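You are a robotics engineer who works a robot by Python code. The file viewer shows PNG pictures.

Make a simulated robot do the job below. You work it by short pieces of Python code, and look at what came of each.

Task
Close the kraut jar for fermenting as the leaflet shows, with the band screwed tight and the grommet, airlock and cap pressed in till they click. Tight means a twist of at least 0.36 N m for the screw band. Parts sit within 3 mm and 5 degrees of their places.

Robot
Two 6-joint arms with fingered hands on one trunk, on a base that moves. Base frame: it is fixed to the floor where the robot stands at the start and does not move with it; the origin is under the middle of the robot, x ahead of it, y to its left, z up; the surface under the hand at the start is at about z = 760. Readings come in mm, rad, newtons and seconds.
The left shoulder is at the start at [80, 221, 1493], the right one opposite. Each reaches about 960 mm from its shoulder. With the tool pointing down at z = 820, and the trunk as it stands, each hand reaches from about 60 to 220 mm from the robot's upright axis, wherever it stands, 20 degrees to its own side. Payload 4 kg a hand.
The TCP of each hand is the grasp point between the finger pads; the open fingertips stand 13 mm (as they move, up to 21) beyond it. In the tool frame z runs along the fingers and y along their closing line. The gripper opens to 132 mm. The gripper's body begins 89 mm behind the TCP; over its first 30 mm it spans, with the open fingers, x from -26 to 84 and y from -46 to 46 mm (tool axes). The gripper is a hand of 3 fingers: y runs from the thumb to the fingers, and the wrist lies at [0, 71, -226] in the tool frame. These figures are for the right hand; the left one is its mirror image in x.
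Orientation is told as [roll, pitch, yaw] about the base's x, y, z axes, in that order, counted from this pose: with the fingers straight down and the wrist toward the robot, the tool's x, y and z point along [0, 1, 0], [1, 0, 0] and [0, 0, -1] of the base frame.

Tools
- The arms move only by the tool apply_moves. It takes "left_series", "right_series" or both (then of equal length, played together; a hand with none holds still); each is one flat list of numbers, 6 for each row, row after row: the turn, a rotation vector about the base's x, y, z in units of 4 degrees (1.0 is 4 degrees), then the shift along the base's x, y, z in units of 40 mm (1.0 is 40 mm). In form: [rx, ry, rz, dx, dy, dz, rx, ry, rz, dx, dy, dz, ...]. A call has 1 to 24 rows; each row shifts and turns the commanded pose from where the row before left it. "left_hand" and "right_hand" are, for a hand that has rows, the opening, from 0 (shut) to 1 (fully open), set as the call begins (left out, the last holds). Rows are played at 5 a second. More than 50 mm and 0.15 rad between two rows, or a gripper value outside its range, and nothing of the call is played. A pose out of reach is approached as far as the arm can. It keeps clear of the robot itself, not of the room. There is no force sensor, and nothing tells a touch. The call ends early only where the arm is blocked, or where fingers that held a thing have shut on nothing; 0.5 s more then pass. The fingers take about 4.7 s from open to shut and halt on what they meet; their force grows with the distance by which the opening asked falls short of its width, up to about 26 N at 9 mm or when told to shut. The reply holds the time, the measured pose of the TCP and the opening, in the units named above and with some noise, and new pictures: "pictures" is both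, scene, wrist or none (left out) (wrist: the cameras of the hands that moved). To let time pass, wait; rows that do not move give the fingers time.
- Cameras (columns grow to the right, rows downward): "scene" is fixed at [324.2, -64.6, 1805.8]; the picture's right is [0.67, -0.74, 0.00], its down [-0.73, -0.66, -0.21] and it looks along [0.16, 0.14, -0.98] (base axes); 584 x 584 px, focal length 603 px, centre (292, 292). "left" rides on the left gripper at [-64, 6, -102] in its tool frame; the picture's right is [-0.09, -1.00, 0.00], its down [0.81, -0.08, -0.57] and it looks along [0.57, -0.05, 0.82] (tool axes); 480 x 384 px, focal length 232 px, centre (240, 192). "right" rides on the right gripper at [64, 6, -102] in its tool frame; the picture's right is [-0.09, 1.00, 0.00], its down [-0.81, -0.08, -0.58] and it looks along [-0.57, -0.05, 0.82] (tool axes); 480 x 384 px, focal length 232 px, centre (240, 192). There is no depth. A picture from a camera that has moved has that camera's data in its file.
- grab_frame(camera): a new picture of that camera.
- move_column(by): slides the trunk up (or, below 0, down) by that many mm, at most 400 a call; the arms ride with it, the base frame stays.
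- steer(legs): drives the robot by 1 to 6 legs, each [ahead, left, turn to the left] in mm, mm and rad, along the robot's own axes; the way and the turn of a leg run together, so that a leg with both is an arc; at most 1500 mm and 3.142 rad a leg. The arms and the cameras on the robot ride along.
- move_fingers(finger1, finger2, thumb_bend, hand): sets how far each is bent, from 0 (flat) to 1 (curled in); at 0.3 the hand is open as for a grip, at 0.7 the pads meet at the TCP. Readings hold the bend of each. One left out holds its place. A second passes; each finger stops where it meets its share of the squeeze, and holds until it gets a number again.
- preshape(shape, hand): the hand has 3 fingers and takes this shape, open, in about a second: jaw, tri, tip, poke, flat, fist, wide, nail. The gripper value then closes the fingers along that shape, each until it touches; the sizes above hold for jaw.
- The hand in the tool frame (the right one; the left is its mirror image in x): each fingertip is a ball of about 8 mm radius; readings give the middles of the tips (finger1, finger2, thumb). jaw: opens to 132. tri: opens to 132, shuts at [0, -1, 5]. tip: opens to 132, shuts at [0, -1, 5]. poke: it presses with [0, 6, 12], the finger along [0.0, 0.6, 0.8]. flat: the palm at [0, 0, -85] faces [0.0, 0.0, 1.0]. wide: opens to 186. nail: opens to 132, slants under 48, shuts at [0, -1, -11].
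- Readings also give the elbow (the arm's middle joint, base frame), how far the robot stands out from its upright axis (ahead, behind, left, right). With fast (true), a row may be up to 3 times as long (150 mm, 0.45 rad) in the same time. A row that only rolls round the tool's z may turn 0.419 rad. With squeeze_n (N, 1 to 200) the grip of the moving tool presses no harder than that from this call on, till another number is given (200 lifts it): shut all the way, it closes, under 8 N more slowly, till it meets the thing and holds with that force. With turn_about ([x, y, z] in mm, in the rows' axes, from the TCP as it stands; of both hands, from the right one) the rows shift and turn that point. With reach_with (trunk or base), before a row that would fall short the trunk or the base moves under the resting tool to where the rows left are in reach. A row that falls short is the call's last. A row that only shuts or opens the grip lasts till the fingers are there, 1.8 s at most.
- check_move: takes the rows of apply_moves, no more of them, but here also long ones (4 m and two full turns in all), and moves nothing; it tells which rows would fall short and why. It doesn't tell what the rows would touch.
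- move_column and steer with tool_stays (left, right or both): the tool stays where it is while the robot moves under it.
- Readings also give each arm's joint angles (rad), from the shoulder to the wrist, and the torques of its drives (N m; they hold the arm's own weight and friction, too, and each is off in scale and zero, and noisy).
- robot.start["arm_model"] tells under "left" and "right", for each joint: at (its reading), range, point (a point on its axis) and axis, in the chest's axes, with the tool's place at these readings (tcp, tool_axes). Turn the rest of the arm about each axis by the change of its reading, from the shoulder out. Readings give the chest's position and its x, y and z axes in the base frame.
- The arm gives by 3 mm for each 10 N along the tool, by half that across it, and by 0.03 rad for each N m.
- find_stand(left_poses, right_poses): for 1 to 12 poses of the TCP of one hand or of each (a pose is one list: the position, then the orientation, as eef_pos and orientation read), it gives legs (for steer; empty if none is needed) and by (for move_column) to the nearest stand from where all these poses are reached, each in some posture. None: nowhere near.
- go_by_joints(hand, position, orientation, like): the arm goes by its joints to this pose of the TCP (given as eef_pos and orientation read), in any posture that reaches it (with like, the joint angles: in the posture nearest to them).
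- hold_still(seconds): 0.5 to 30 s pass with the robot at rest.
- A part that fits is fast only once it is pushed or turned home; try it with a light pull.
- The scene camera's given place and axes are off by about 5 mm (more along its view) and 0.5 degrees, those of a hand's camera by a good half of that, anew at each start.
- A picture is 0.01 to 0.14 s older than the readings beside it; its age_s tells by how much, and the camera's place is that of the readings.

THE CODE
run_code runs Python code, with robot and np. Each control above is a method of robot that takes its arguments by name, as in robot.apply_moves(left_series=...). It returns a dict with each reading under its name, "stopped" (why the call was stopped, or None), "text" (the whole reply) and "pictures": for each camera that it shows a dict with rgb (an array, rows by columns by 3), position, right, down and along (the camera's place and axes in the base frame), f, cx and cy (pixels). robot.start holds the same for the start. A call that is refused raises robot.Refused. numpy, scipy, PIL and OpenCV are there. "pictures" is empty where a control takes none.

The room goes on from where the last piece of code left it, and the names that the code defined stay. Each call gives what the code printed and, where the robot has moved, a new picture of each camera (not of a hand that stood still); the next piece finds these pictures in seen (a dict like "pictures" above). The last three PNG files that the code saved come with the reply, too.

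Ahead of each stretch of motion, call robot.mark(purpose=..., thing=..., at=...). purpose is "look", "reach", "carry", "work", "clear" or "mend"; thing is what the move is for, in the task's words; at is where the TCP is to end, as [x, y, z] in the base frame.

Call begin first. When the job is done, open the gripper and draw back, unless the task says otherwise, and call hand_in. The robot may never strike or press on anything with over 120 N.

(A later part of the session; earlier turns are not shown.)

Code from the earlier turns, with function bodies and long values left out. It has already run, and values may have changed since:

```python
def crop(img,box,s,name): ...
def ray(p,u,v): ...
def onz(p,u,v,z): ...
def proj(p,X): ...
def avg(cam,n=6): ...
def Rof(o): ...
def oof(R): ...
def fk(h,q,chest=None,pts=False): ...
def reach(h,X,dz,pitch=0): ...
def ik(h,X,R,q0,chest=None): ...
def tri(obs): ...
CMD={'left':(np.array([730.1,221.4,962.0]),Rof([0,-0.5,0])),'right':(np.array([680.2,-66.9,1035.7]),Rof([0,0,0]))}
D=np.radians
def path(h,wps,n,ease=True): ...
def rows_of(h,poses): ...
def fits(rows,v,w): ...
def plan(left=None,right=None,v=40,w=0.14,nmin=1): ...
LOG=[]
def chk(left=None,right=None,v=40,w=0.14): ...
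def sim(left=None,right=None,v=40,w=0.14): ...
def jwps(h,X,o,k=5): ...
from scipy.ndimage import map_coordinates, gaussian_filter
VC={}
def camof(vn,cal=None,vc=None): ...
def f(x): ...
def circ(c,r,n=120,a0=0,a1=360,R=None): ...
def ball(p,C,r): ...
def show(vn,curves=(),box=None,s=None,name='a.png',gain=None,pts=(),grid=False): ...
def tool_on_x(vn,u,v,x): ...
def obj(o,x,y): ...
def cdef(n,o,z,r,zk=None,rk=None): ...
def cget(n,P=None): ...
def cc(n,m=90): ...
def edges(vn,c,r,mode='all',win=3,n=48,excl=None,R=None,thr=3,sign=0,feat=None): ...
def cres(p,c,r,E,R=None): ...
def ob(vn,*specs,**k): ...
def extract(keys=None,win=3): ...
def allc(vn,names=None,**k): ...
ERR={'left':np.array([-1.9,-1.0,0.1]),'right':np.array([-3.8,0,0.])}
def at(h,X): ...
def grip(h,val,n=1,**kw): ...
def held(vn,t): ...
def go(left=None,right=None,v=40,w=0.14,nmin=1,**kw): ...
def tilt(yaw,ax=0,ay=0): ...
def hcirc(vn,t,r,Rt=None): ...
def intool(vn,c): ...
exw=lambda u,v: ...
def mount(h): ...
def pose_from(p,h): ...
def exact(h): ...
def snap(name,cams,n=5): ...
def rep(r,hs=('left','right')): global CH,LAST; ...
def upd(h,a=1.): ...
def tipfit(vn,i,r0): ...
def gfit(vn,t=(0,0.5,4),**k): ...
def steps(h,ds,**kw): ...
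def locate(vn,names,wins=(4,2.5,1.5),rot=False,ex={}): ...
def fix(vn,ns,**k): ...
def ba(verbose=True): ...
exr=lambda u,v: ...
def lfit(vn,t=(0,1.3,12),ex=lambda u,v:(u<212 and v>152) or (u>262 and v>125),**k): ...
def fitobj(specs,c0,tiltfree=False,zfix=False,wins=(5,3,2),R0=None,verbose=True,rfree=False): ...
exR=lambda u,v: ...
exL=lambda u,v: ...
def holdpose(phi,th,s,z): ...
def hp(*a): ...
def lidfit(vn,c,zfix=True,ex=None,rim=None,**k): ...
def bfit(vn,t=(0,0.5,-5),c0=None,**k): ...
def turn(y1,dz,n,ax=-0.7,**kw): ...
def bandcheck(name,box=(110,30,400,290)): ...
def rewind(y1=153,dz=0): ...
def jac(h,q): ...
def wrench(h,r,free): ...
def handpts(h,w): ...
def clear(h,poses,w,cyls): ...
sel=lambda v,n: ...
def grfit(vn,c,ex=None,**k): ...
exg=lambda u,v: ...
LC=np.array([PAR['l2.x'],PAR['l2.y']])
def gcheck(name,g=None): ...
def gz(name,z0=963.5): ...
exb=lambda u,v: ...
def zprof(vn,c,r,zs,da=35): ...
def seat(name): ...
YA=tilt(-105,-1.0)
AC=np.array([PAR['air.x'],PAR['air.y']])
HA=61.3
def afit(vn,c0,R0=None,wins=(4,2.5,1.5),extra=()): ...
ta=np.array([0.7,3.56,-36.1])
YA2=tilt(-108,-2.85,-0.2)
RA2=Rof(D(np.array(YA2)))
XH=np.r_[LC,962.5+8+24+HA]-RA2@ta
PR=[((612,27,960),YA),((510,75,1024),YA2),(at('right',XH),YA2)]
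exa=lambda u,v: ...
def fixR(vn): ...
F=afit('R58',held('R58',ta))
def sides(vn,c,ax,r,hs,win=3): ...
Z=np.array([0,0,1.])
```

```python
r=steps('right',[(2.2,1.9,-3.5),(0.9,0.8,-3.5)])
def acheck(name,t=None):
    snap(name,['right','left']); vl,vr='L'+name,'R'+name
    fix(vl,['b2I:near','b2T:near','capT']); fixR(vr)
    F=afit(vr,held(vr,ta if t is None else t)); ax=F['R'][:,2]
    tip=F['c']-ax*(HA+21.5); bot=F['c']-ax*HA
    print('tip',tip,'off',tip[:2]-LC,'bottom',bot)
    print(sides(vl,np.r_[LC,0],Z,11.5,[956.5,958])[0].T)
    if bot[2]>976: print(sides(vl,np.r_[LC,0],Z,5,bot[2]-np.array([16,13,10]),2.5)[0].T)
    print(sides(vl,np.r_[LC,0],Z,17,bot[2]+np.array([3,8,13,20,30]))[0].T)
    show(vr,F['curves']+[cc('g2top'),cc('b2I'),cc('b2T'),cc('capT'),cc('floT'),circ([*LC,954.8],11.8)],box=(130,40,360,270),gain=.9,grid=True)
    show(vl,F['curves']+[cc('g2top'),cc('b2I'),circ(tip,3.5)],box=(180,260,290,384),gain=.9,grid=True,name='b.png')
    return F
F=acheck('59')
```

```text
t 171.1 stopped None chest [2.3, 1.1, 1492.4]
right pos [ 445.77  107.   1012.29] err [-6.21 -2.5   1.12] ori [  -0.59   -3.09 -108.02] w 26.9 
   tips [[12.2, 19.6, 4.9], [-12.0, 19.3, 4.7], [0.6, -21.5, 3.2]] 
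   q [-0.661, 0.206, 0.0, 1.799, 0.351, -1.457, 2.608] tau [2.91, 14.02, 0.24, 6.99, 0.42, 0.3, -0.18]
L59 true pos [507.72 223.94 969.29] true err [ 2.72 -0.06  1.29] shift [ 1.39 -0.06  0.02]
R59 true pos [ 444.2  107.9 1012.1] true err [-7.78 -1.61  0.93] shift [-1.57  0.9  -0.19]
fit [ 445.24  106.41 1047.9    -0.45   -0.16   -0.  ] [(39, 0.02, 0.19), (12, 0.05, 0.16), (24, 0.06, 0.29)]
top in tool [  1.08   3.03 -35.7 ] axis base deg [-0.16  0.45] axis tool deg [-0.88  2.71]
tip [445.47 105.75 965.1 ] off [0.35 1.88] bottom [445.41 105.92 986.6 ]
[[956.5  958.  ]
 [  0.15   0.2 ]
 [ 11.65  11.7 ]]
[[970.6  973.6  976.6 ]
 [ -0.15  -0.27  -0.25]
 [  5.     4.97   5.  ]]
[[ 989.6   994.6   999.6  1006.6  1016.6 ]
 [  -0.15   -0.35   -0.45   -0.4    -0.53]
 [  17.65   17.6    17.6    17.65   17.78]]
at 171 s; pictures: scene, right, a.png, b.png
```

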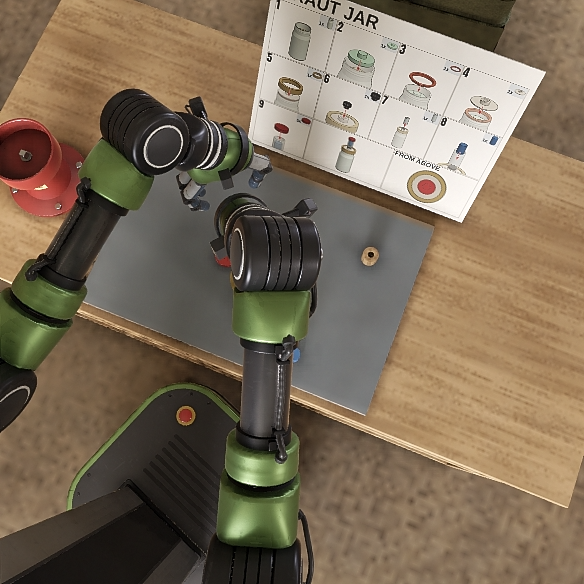

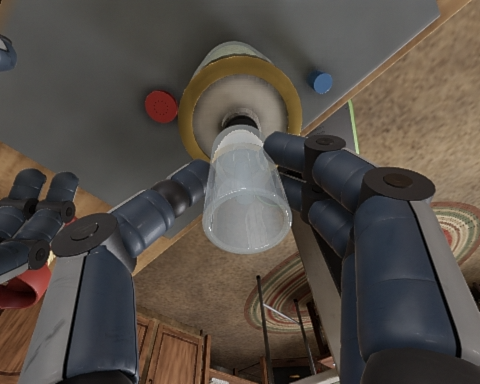

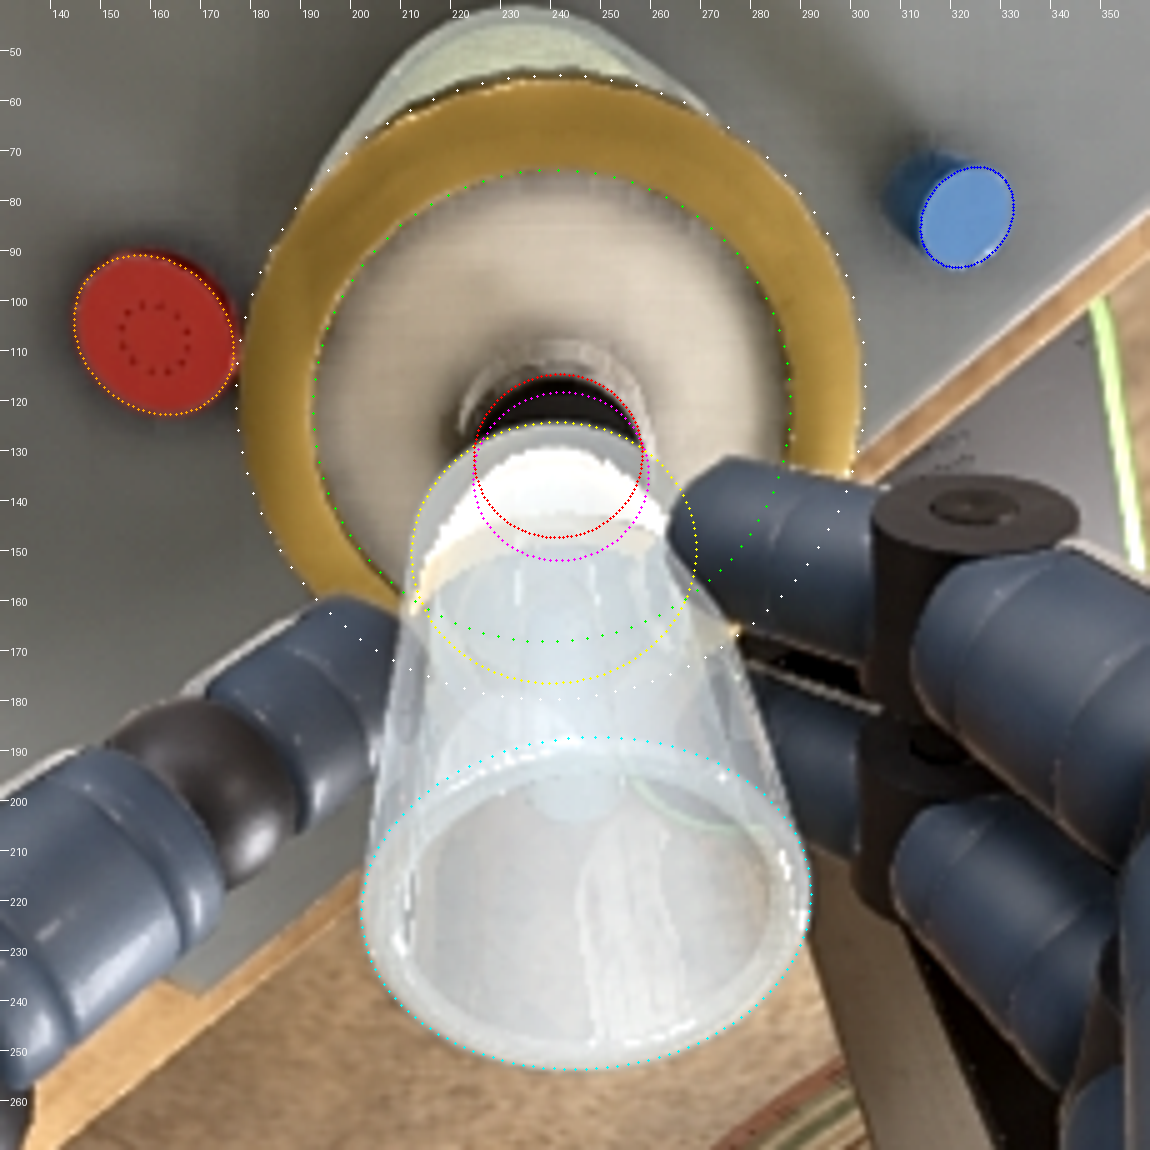

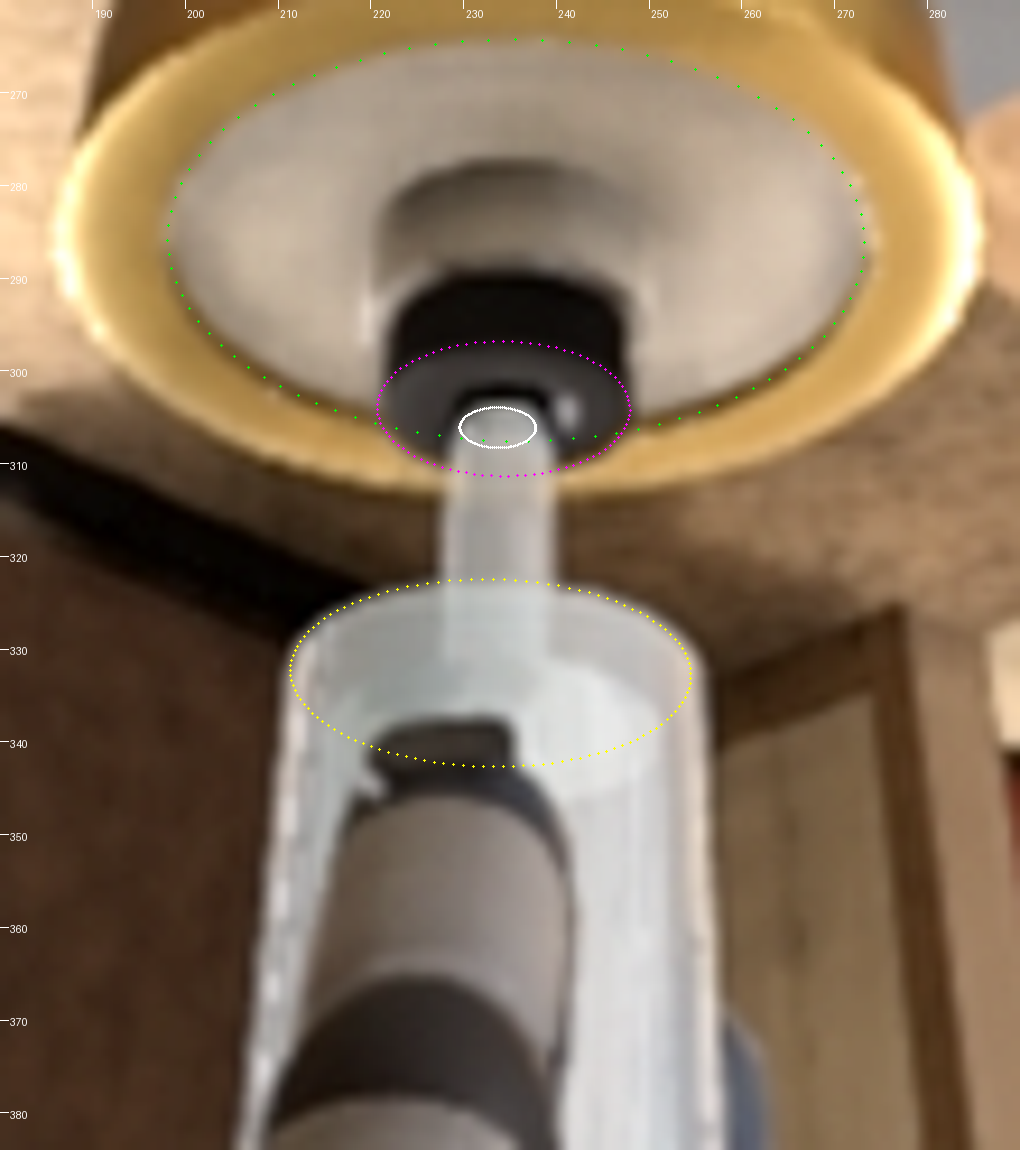

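```python
FREER=np.mean([LOG[-1]['right_joint torques'],LOG[-2]['right_joint torques']],0)
r=steps('right',[(-0.3,-1.0,-1.5),(0,0,-2.5),(0,0,-3),(0,0,-3),(0,0,-3)])
print(wrench('right',r,FREER))
F=acheck('60')
```

```text
t 172.4 stopped None chest [2.0, 0.6, 1492.4]
right pos [ 445.88  107.3  1000.03] err [-5.8  -1.21  1.86] ori [  -0.44   -3.14 -107.99] w 27.0 
   tips [[12.2, 19.6, 4.9], [-12.0, 19.3, 4.7], [0.6, -21.5, 3.2]] 
   q [-0.66, 0.197, 0.0, 1.772, 0.353, -1.426, 2.595] tau [2.11, 12.33, 0.78, 6.56, 0.39, 0.65, -0.08]
[-2.45  0.62 -2.84  0.22 -0.79 -0.28]
L60 true pos [507.65 223.47 969.42] true err [ 2.65 -0.53  1.42] shift [ 1.32 -0.17  0.06]
R60 true pos [445.37 106.97 999.96] true err [-6.31 -1.54  1.79] shift [-0.51 -0.33 -0.07]
fit [ 445.5   106.69 1035.09   -1.69   -0.04    0.  ] [(39, -0.03, 0.31), (8, -0.05, 0.13), (23, 0.04, 0.29)]
top in tool [ -0.06   2.14 -35.07] axis base deg [-0.04  1.69] axis tool deg [-1.    1.54]
tip [445.56 104.25 952.32] off [0.44 0.38] bottom [445.54 104.89 973.81]
[[956.5  958.  ]
 [  0.23   0.25]
 [ 11.68  11.7 ]]
[[ 976.81  981.81  986.81  993.81 1003.81]
 [   0.3     0.53    0.58    0.63    0.7 ]
 [  17.6    17.58   17.63   17.63   17.7 ]]
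at 172 s; pictures: scene, right, a.png, b.png
```

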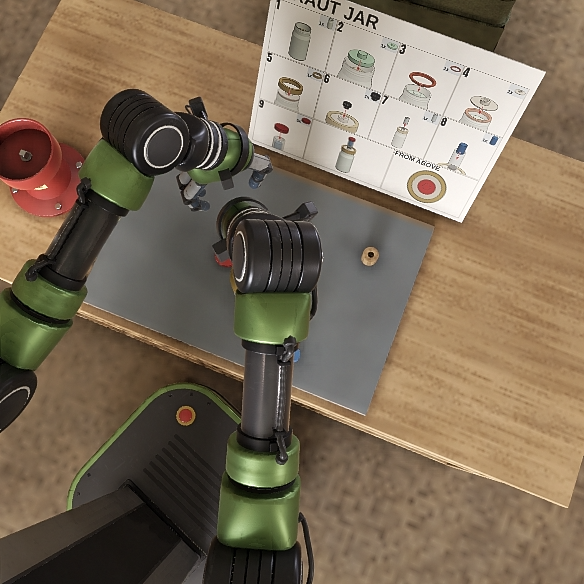

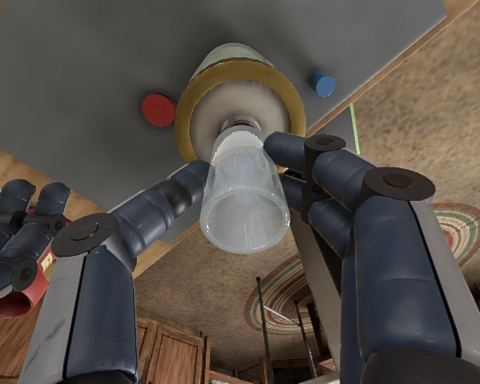

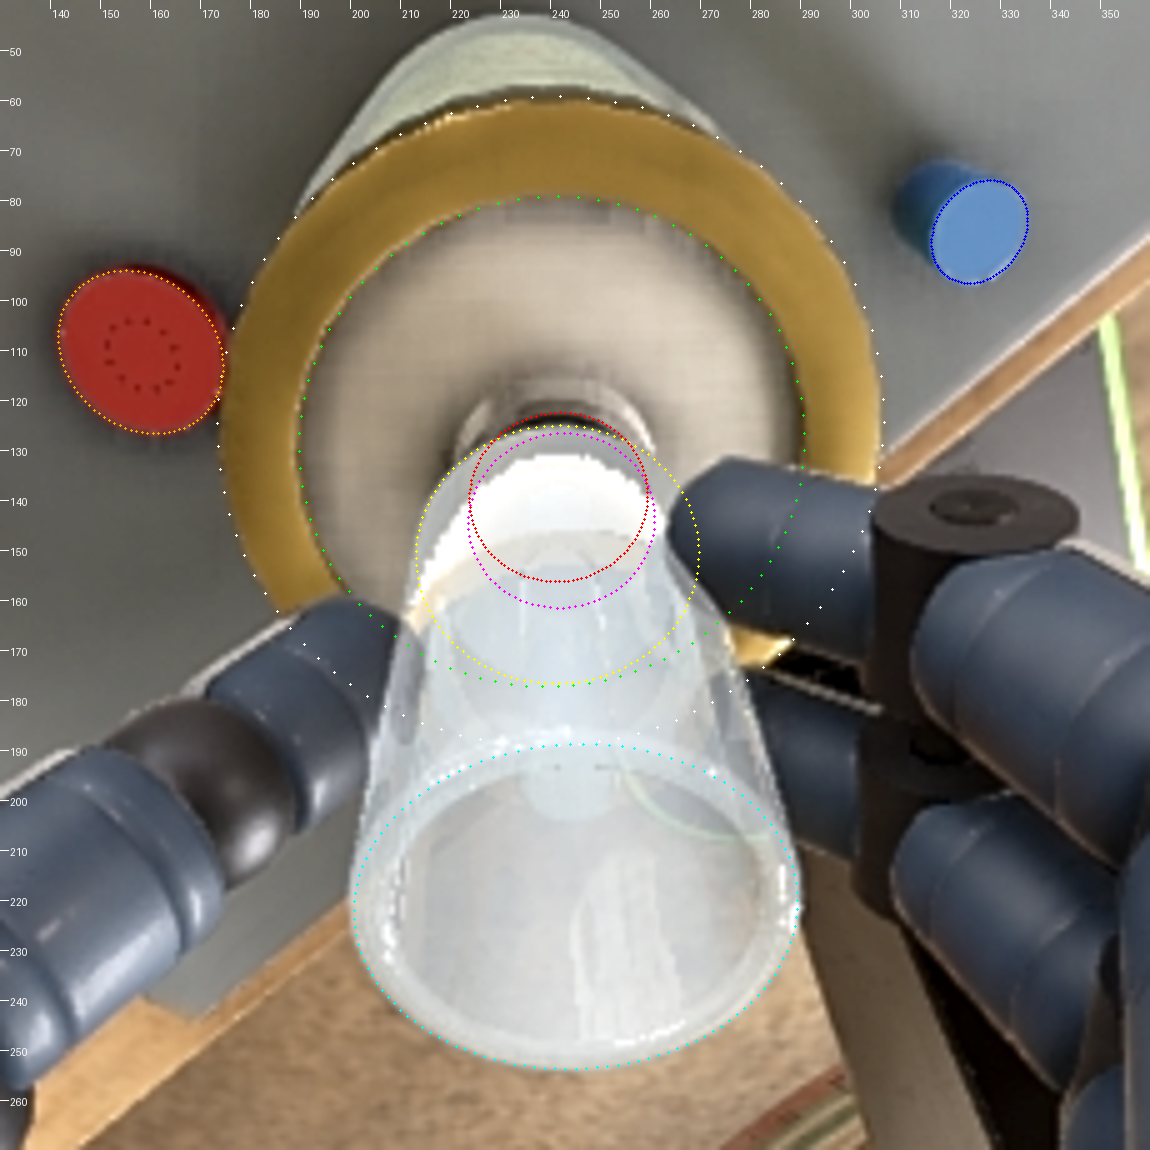

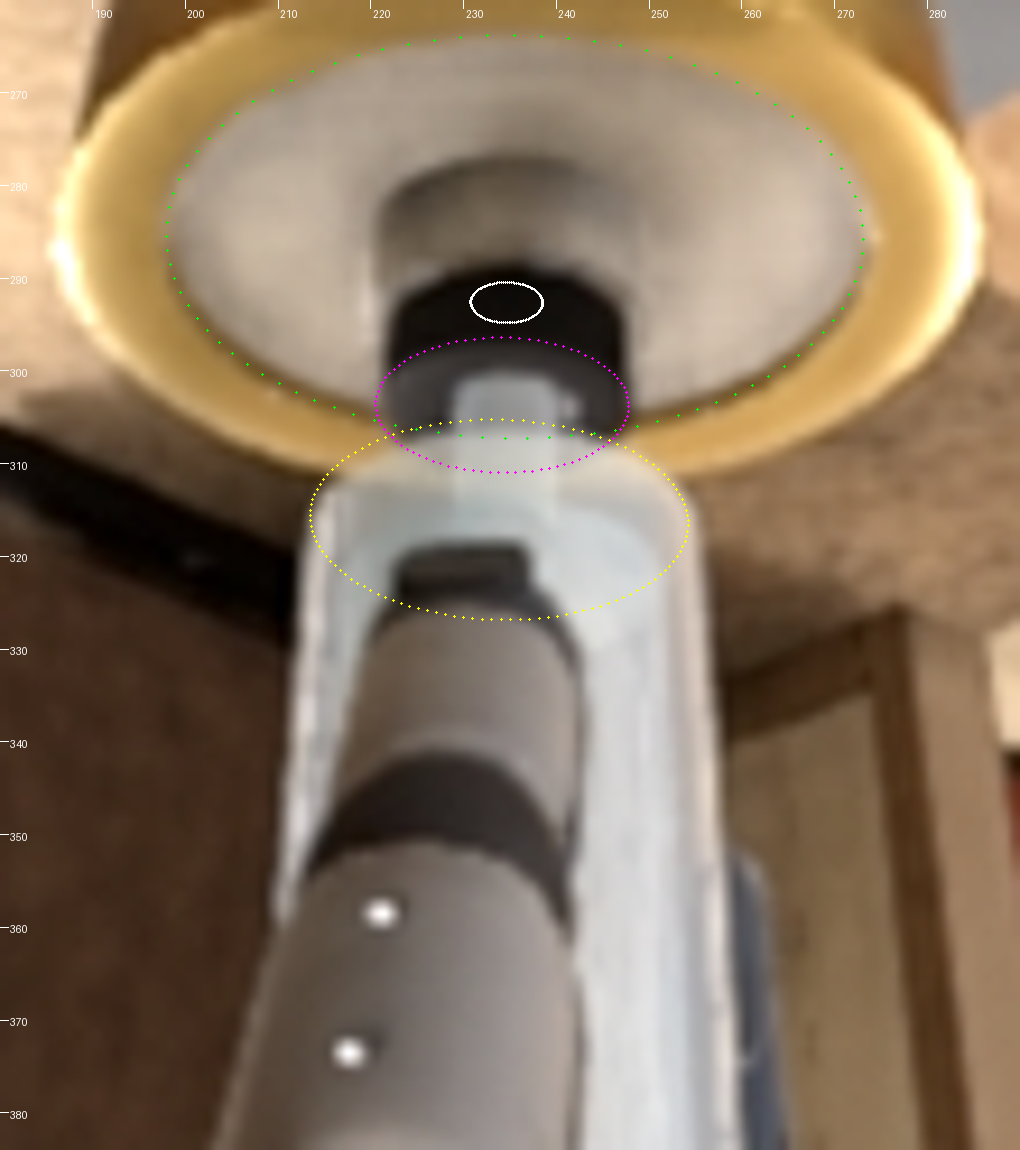

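```python
robot.mark(purpose='work',thing='airlock',at=[445,105.3,987.5])
r=steps('right',[(-0.6,-1.6,-2),(0,-.2,-3),(0,0,-3),(0,0,-3),(0,0,-2.5),(0,0,-2.5),(0,0,-2)])
print(wrench('right',r,FREER))
F=acheck('61')
```

```text
t 173.9 stopped None chest [1.2, -0.4, 1492.2]
right pos [444.18 104.76 987.56] err [-6.9  -1.95  7.39] ori [  -0.38   -2.77 -107.98] w 27.1 
   tips [[12.2, 19.6, 4.9], [-12.0, 19.3, 4.7], [0.6, -21.5, 3.2]] 
   q [-0.658, 0.185, 0.0, 1.749, 0.36, -1.388, 2.578] tau [3.03, 8.28, 0.58, 3.61, 0.1, 0.51, -0.21]
[ -1.56  -1.36 -11.44   0.86  -0.85  -0.19]
L61 true pos [507.08 223.28 970.06] true err [ 2.08 -0.72  2.06] shift [ 1.47 -0.24  1.56]
R61 true pos [444.4  105.86 987.46] true err [-6.68 -0.85  7.29] shift [ 0.22  1.1  -0.1 ]
fit [ 445.46  104.07 1024.35    0.16    0.21   -0.  ] [(40, 0.0, 0.27), (14, -0.04, 0.27), (23, 0.04, 0.31)]
top in tool [  1.32   3.15 -36.79] axis base deg [ 0.21 -0.16] axis tool deg [-0.13  2.86]
tip [445.16 104.31 941.55] off [0.04 0.44] bottom [445.24 104.25 963.05]
[[956.5  958.  ]
 [ -0.18   0.25]
 [ 11.73  12.25]]
[[966.05 971.05 976.05 983.05 993.05]
 [  0.13   0.     0.1    0.03  -0.25]
 [ 17.18  17.4   17.45  17.58  17.9 ]]
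at 174 s; pictures: scene, right, a.png, b.png
```

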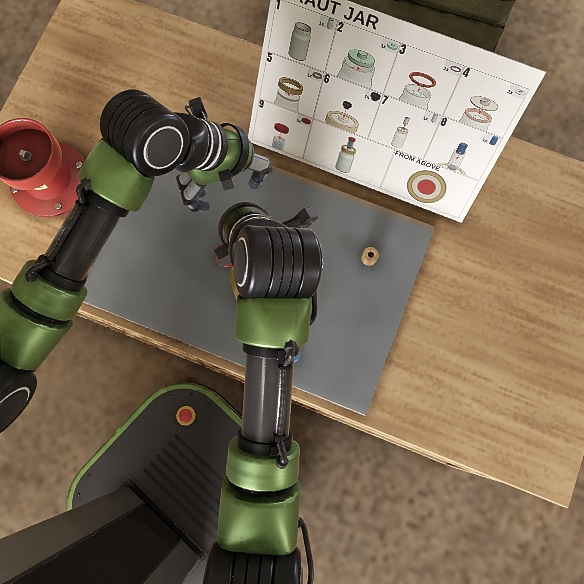

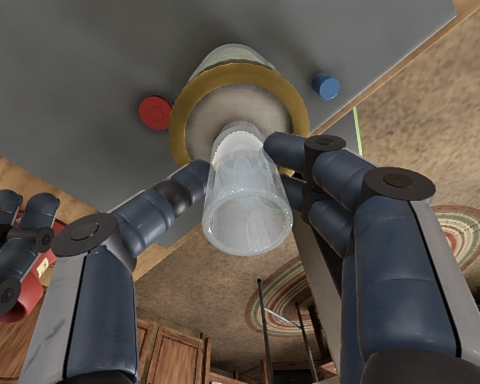

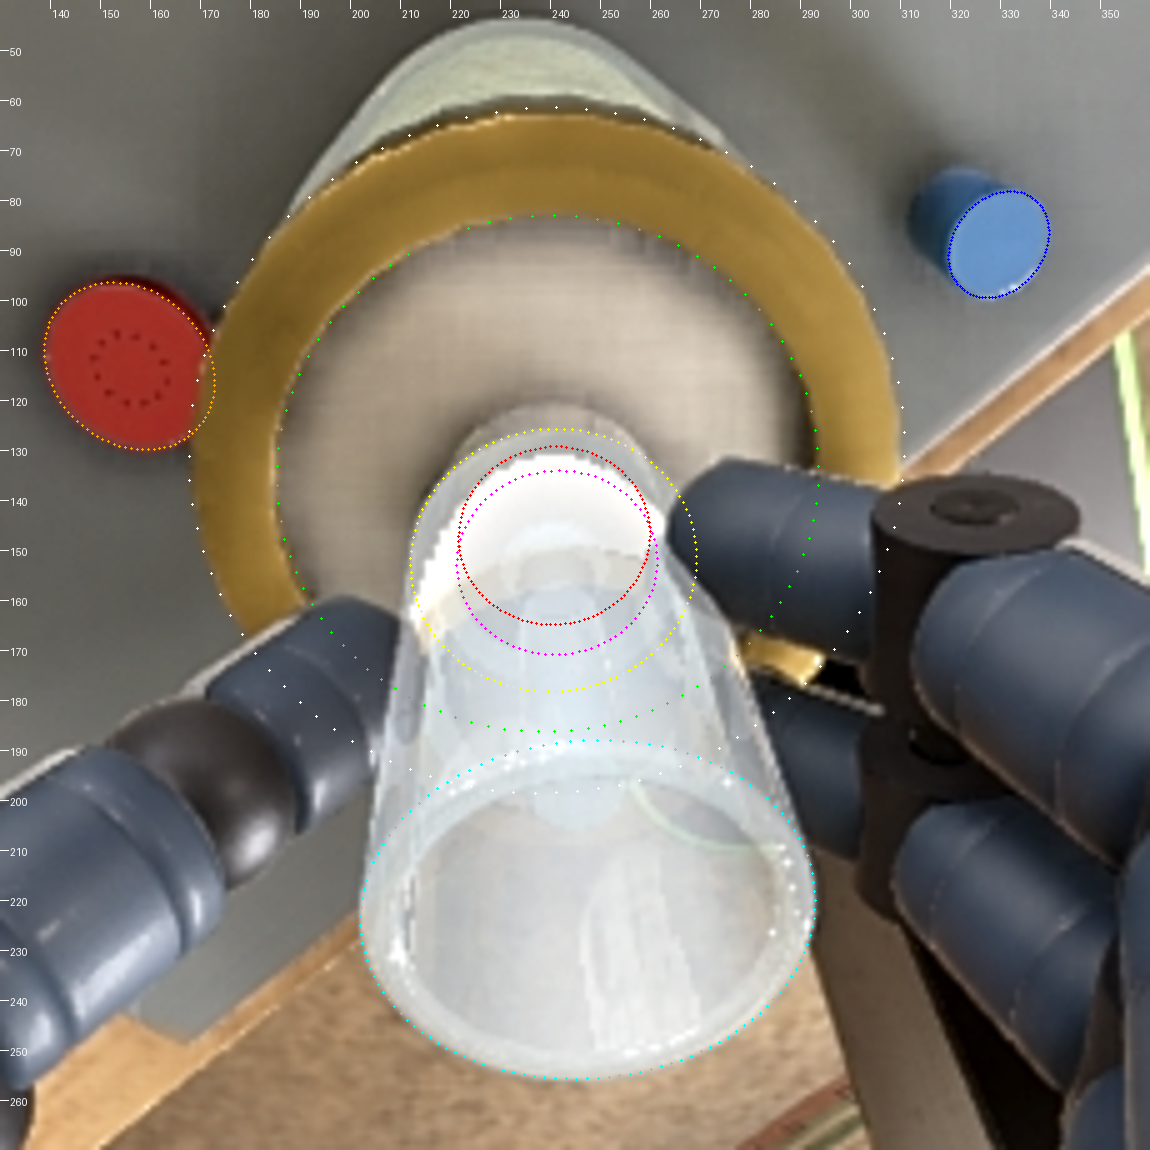

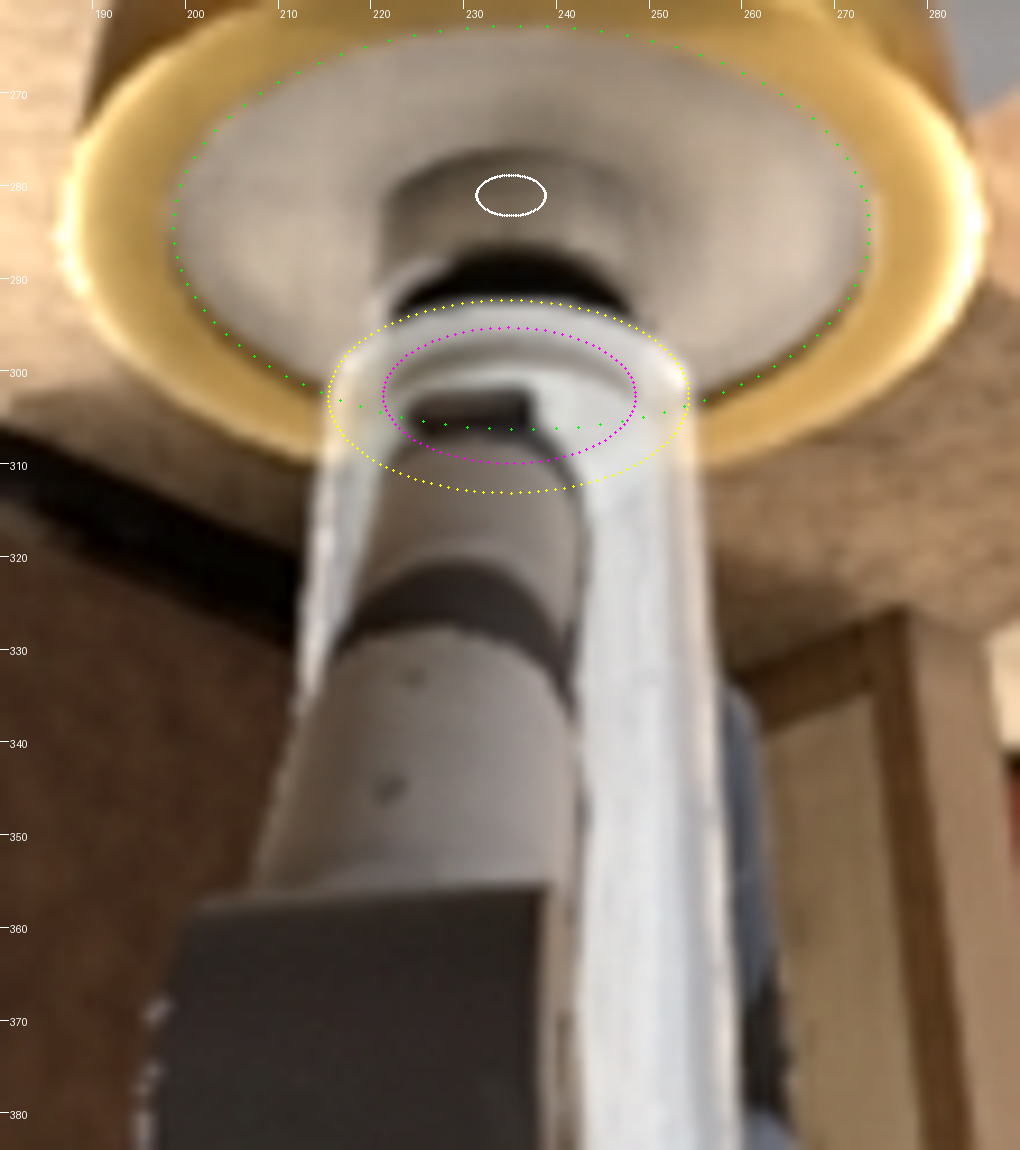

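```python
r=steps('right',[(0,0,-1.5),(0,0,-1.5)])
print(wrench('right',r,FREER))
F=acheck('62')
r=steps('right',[(0,0,3.5),(0,0,3.5),(0,0,2.5),(0,0,1.7)])
print(wrench('right',r,FREER))
F=acheck('63')
zs2=np.arange(959,968,.5)
for vn in ['L61','L62','L63']: print(vn,zprof(vn,LC,16.8,zs2,25).round())
```

```text
t 174.7 stopped None chest [0.1, 1.1, 1492.6]
right pos [446.82 106.25 986.11] err [-4.25 -0.46  8.94] ori [  -0.25   -2.62 -108.08] w 27.6 
   tips [[12.0, 20.6, 3.7], [-12.2, 19.5, 3.5], [0.6, -21.5, 3.2]] 
   q [-0.656, 0.185, 0.0, 1.745, 0.361, -1.382, 2.576] tau [3.3, 6.28, 0.24, -0.07, -0.19, 0.29, -0.31]
[  4.56   2.52 -20.03   0.12   0.35   0.1 ]
L62 true pos [506.72 223.3  970.18] true err [ 1.72 -0.7   2.18] shift [ 1.36 -0.23  1.6 ]
R62 true pos [444.65 106.12 986.5 ] true err [-6.43 -0.59  9.33] shift [-2.18 -0.13  0.39]
fit [ 445.53  104.1  1024.28    0.22    0.29   -0.  ] [(39, -0.01, 0.17), (13, -0.03, 0.22), (22, 0.02, 0.22)]
top in tool [  1.3    3.38 -37.67] axis base deg [ 0.29 -0.22] axis tool deg [0.09 2.74]
tip [445.11 104.41 941.49] off [-0.01  0.53] bottom [445.22 104.33 962.98]
[[956.5  958.  ]
 [  0.3   -1.33]
 [ 12.3   10.63]]
[[965.98 970.98 975.98 982.98 992.98]
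 [  0.03   0.13  -0.05   0.13  -0.23]
 [ 17.13  17.38  17.5   17.63  18.08]]
t 175.7 stopped None chest [1.3, 2.1, 1493.0]
right pos [445.64 107.23 987.22] err [-5.44  0.52 -1.15] ori [  -0.52   -3.15 -107.99] w 27.5 
   tips [[12.5, 21.0, 4.9], [-11.9, 21.2, 4.8], [1.0, -19.6, 2.7]] 
   q [-0.658, 0.188, 0.0, 1.751, 0.356, -1.396, 2.583] tau [3.5, 13.34, 0.18, 7.63, 0.02, 0.62, -0.19]
[-1.51 -2.38  0.2   0.44 -0.74 -0.26]
L63 true pos [507.57 223.91 969.88] true err [ 2.57 -0.09  1.88] shift [-0.07  0.82  1.08]
R63 true pos [444.83 106.71 988.1 ] true err [-6.25  0.01 -0.27] shift [-0.81 -0.51  0.89]
fit [ 445.49  103.91 1024.34    0.26    0.15   -0.  ] [(40, 0.02, 0.19), (12, -0.0, 0.46), (23, -0.01, 0.35)]
top in tool [  1.16   4.45 -36.06] axis base deg [ 0.15 -0.26] axis tool deg [-0.3   3.34]
tip [445.27 104.28 941.54] off [0.15 0.41] bottom [445.33 104.18 963.04]
[[956.5  958.  ]
 [  0.83   0.1 ]
 [ 13.18  12.2 ]]
[[966.04 971.04 976.04 983.04 993.04]
 [  0.18   0.15   0.18   0.3   -0.05]
 [ 17.03  17.35  17.43  17.6   18.  ]]
L61 [ 18.  12.   8.   5.   5.   8.  18.  44.  71.  96. 110. 113. 112. 108.
  99.  89.  80.  75.]
L62 [ 16.  10.   7.   5.   5.   8.  19.  42.  70.  94. 110. 113. 113. 109.
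 101.  89.  80.  74.]
L63 [ 21.  13.   7.   5.   5.   8.  18.  43.  69.  93. 107. 110. 109. 105.
  96.  85.  76.  72.]
at 176 s; pictures: scene, a.png, b.png
```

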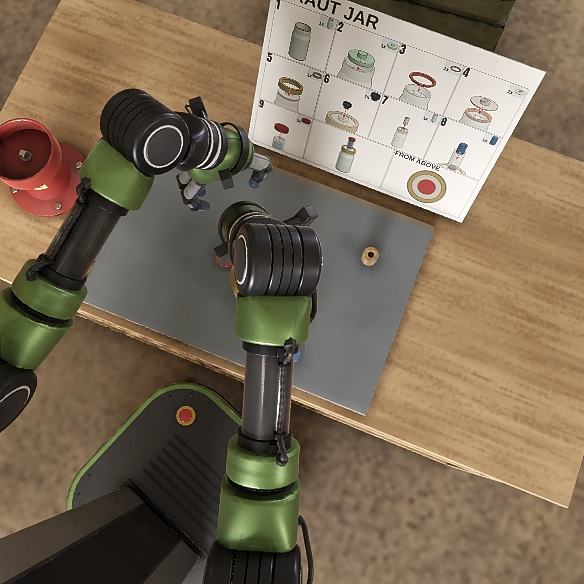

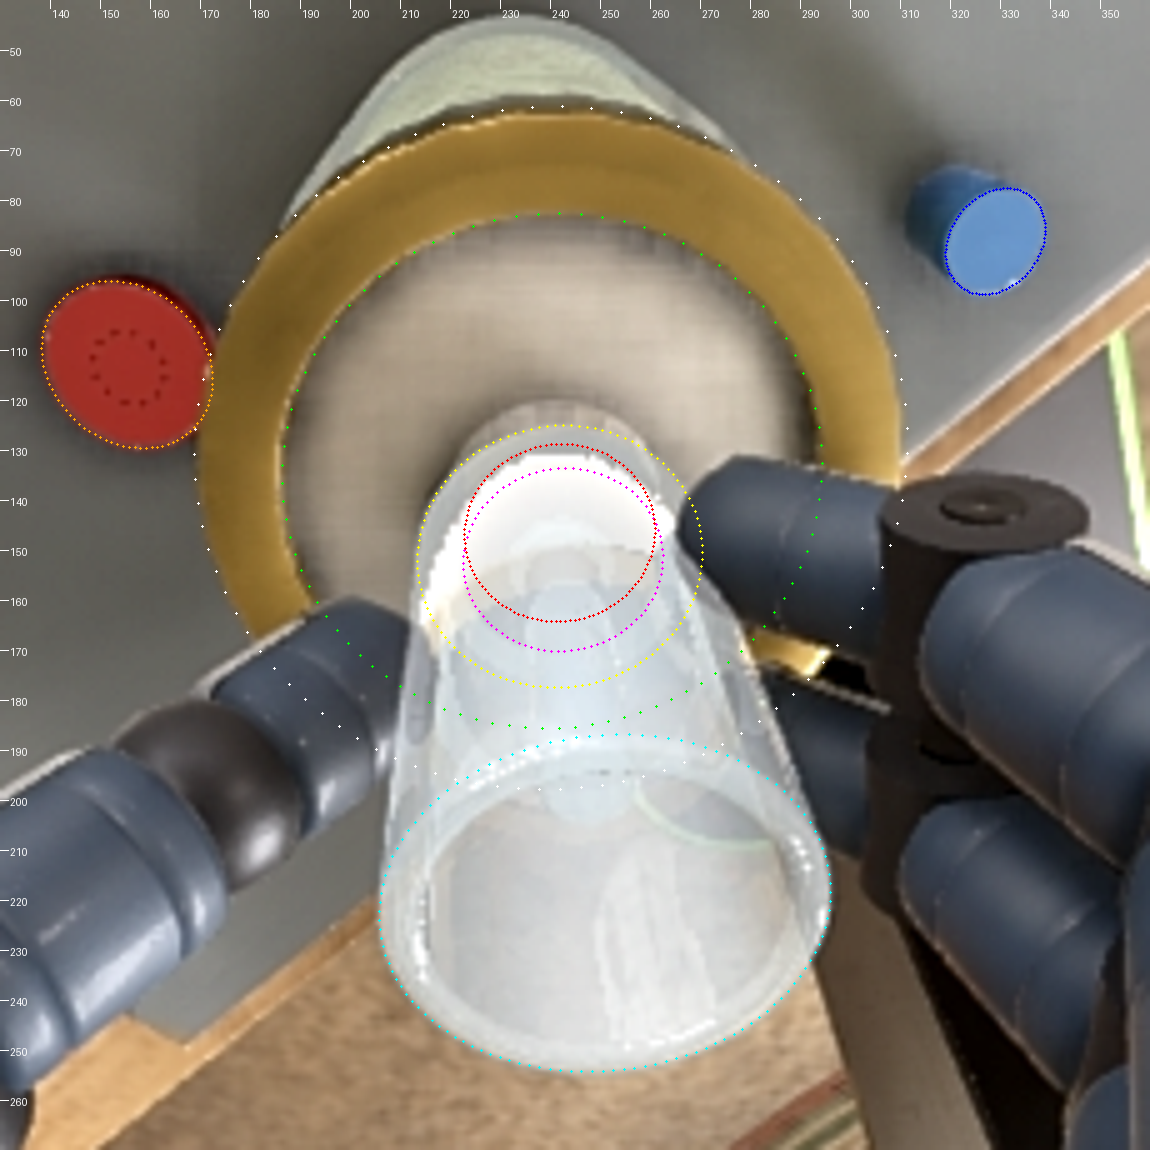

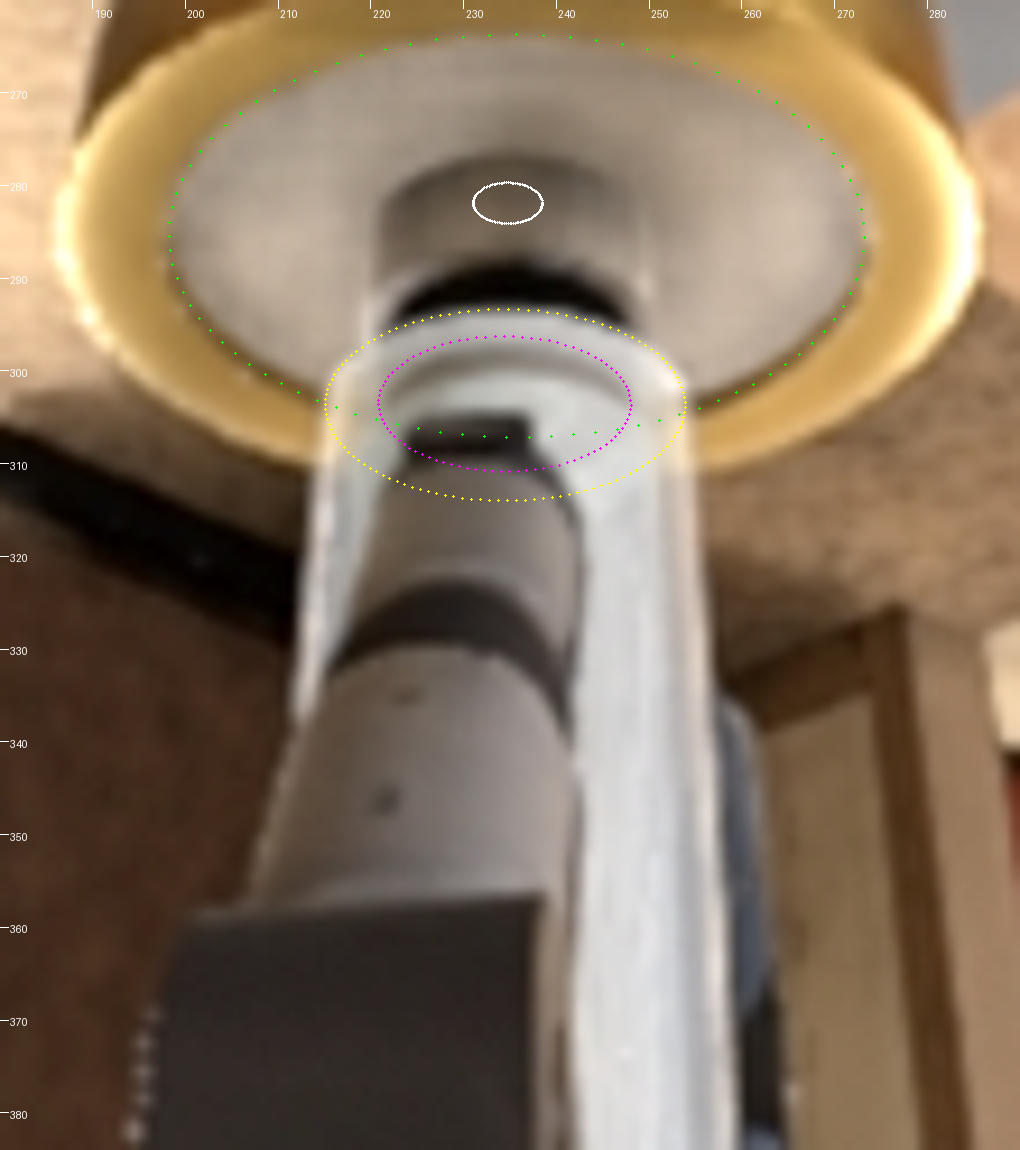

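```python
r=steps('right',[(0,-0.4,1.6)])
print(wrench('right',r,FREER))
F=acheck('64')
for vn in ['L63','L64']: print(vn,zprof(vn,LC,16.8,zs2,25).round())
```

```text
t 176.3 stopped None chest [2.7, 0.8, 1490.9]
right pos [446.53 106.47 989.13] err [-4.55  0.16 -0.84] ori [  -0.54   -3.15 -108.03] w 26.8 
   tips [[12.5, 21.0, 4.9], [-11.9, 21.2, 4.8], [1.0, -19.6, 2.7]] 
   q [-0.66, 0.187, 0.0, 1.754, 0.356, -1.398, 2.585] tau [3.81, 15.75, 0.23, 9.97, 0.31, 0.69, -0.22]
[-2.19 -4.24  6.5   0.77 -0.71 -0.11]
L64 true pos [507.6  223.96 969.76] true err [ 2.6  -0.04  1.76] shift [-0.2   0.78  1.14]
R64 true pos [444.81 106.53 988.83] true err [-6.27  0.23 -1.14] shift [-1.72  0.07 -0.3 ]
fit [ 443.98  104.22 1023.47    0.08   -1.15    0.  ] [(40, 0.0, 0.36), (10, -0.08, 0.28), (22, -0.04, 0.36)]
top in tool [ -0.39   4.36 -34.45] axis base deg [-1.15 -0.08] axis tool deg [-1.6   3.58]
tip [445.64 104.33 940.69] off [0.52 0.45] bottom [445.21 104.3  962.18]
[[956.5  958.  ]
 [  0.83  -1.4 ]
 [ 13.08  10.7 ]]
[[965.18 970.18 975.18 982.18 992.18]
 [  0.18   0.1    0.1    0.23   0.08]
 [ 17.03  17.4   17.4   17.58  17.73]]
L63 [ 21.  13.   7.   5.   5.   8.  18.  43.  69.  93. 107. 110. 109. 105.
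  96.  85.  76.  72.]
L64 [ 18.  11.   7.   5.   5.   9.  20.  47.  75. 100. 113. 116. 114. 110.
 102.  91.  81.  77.]
at 176 s; pictures: scene, a.png, b.png
```

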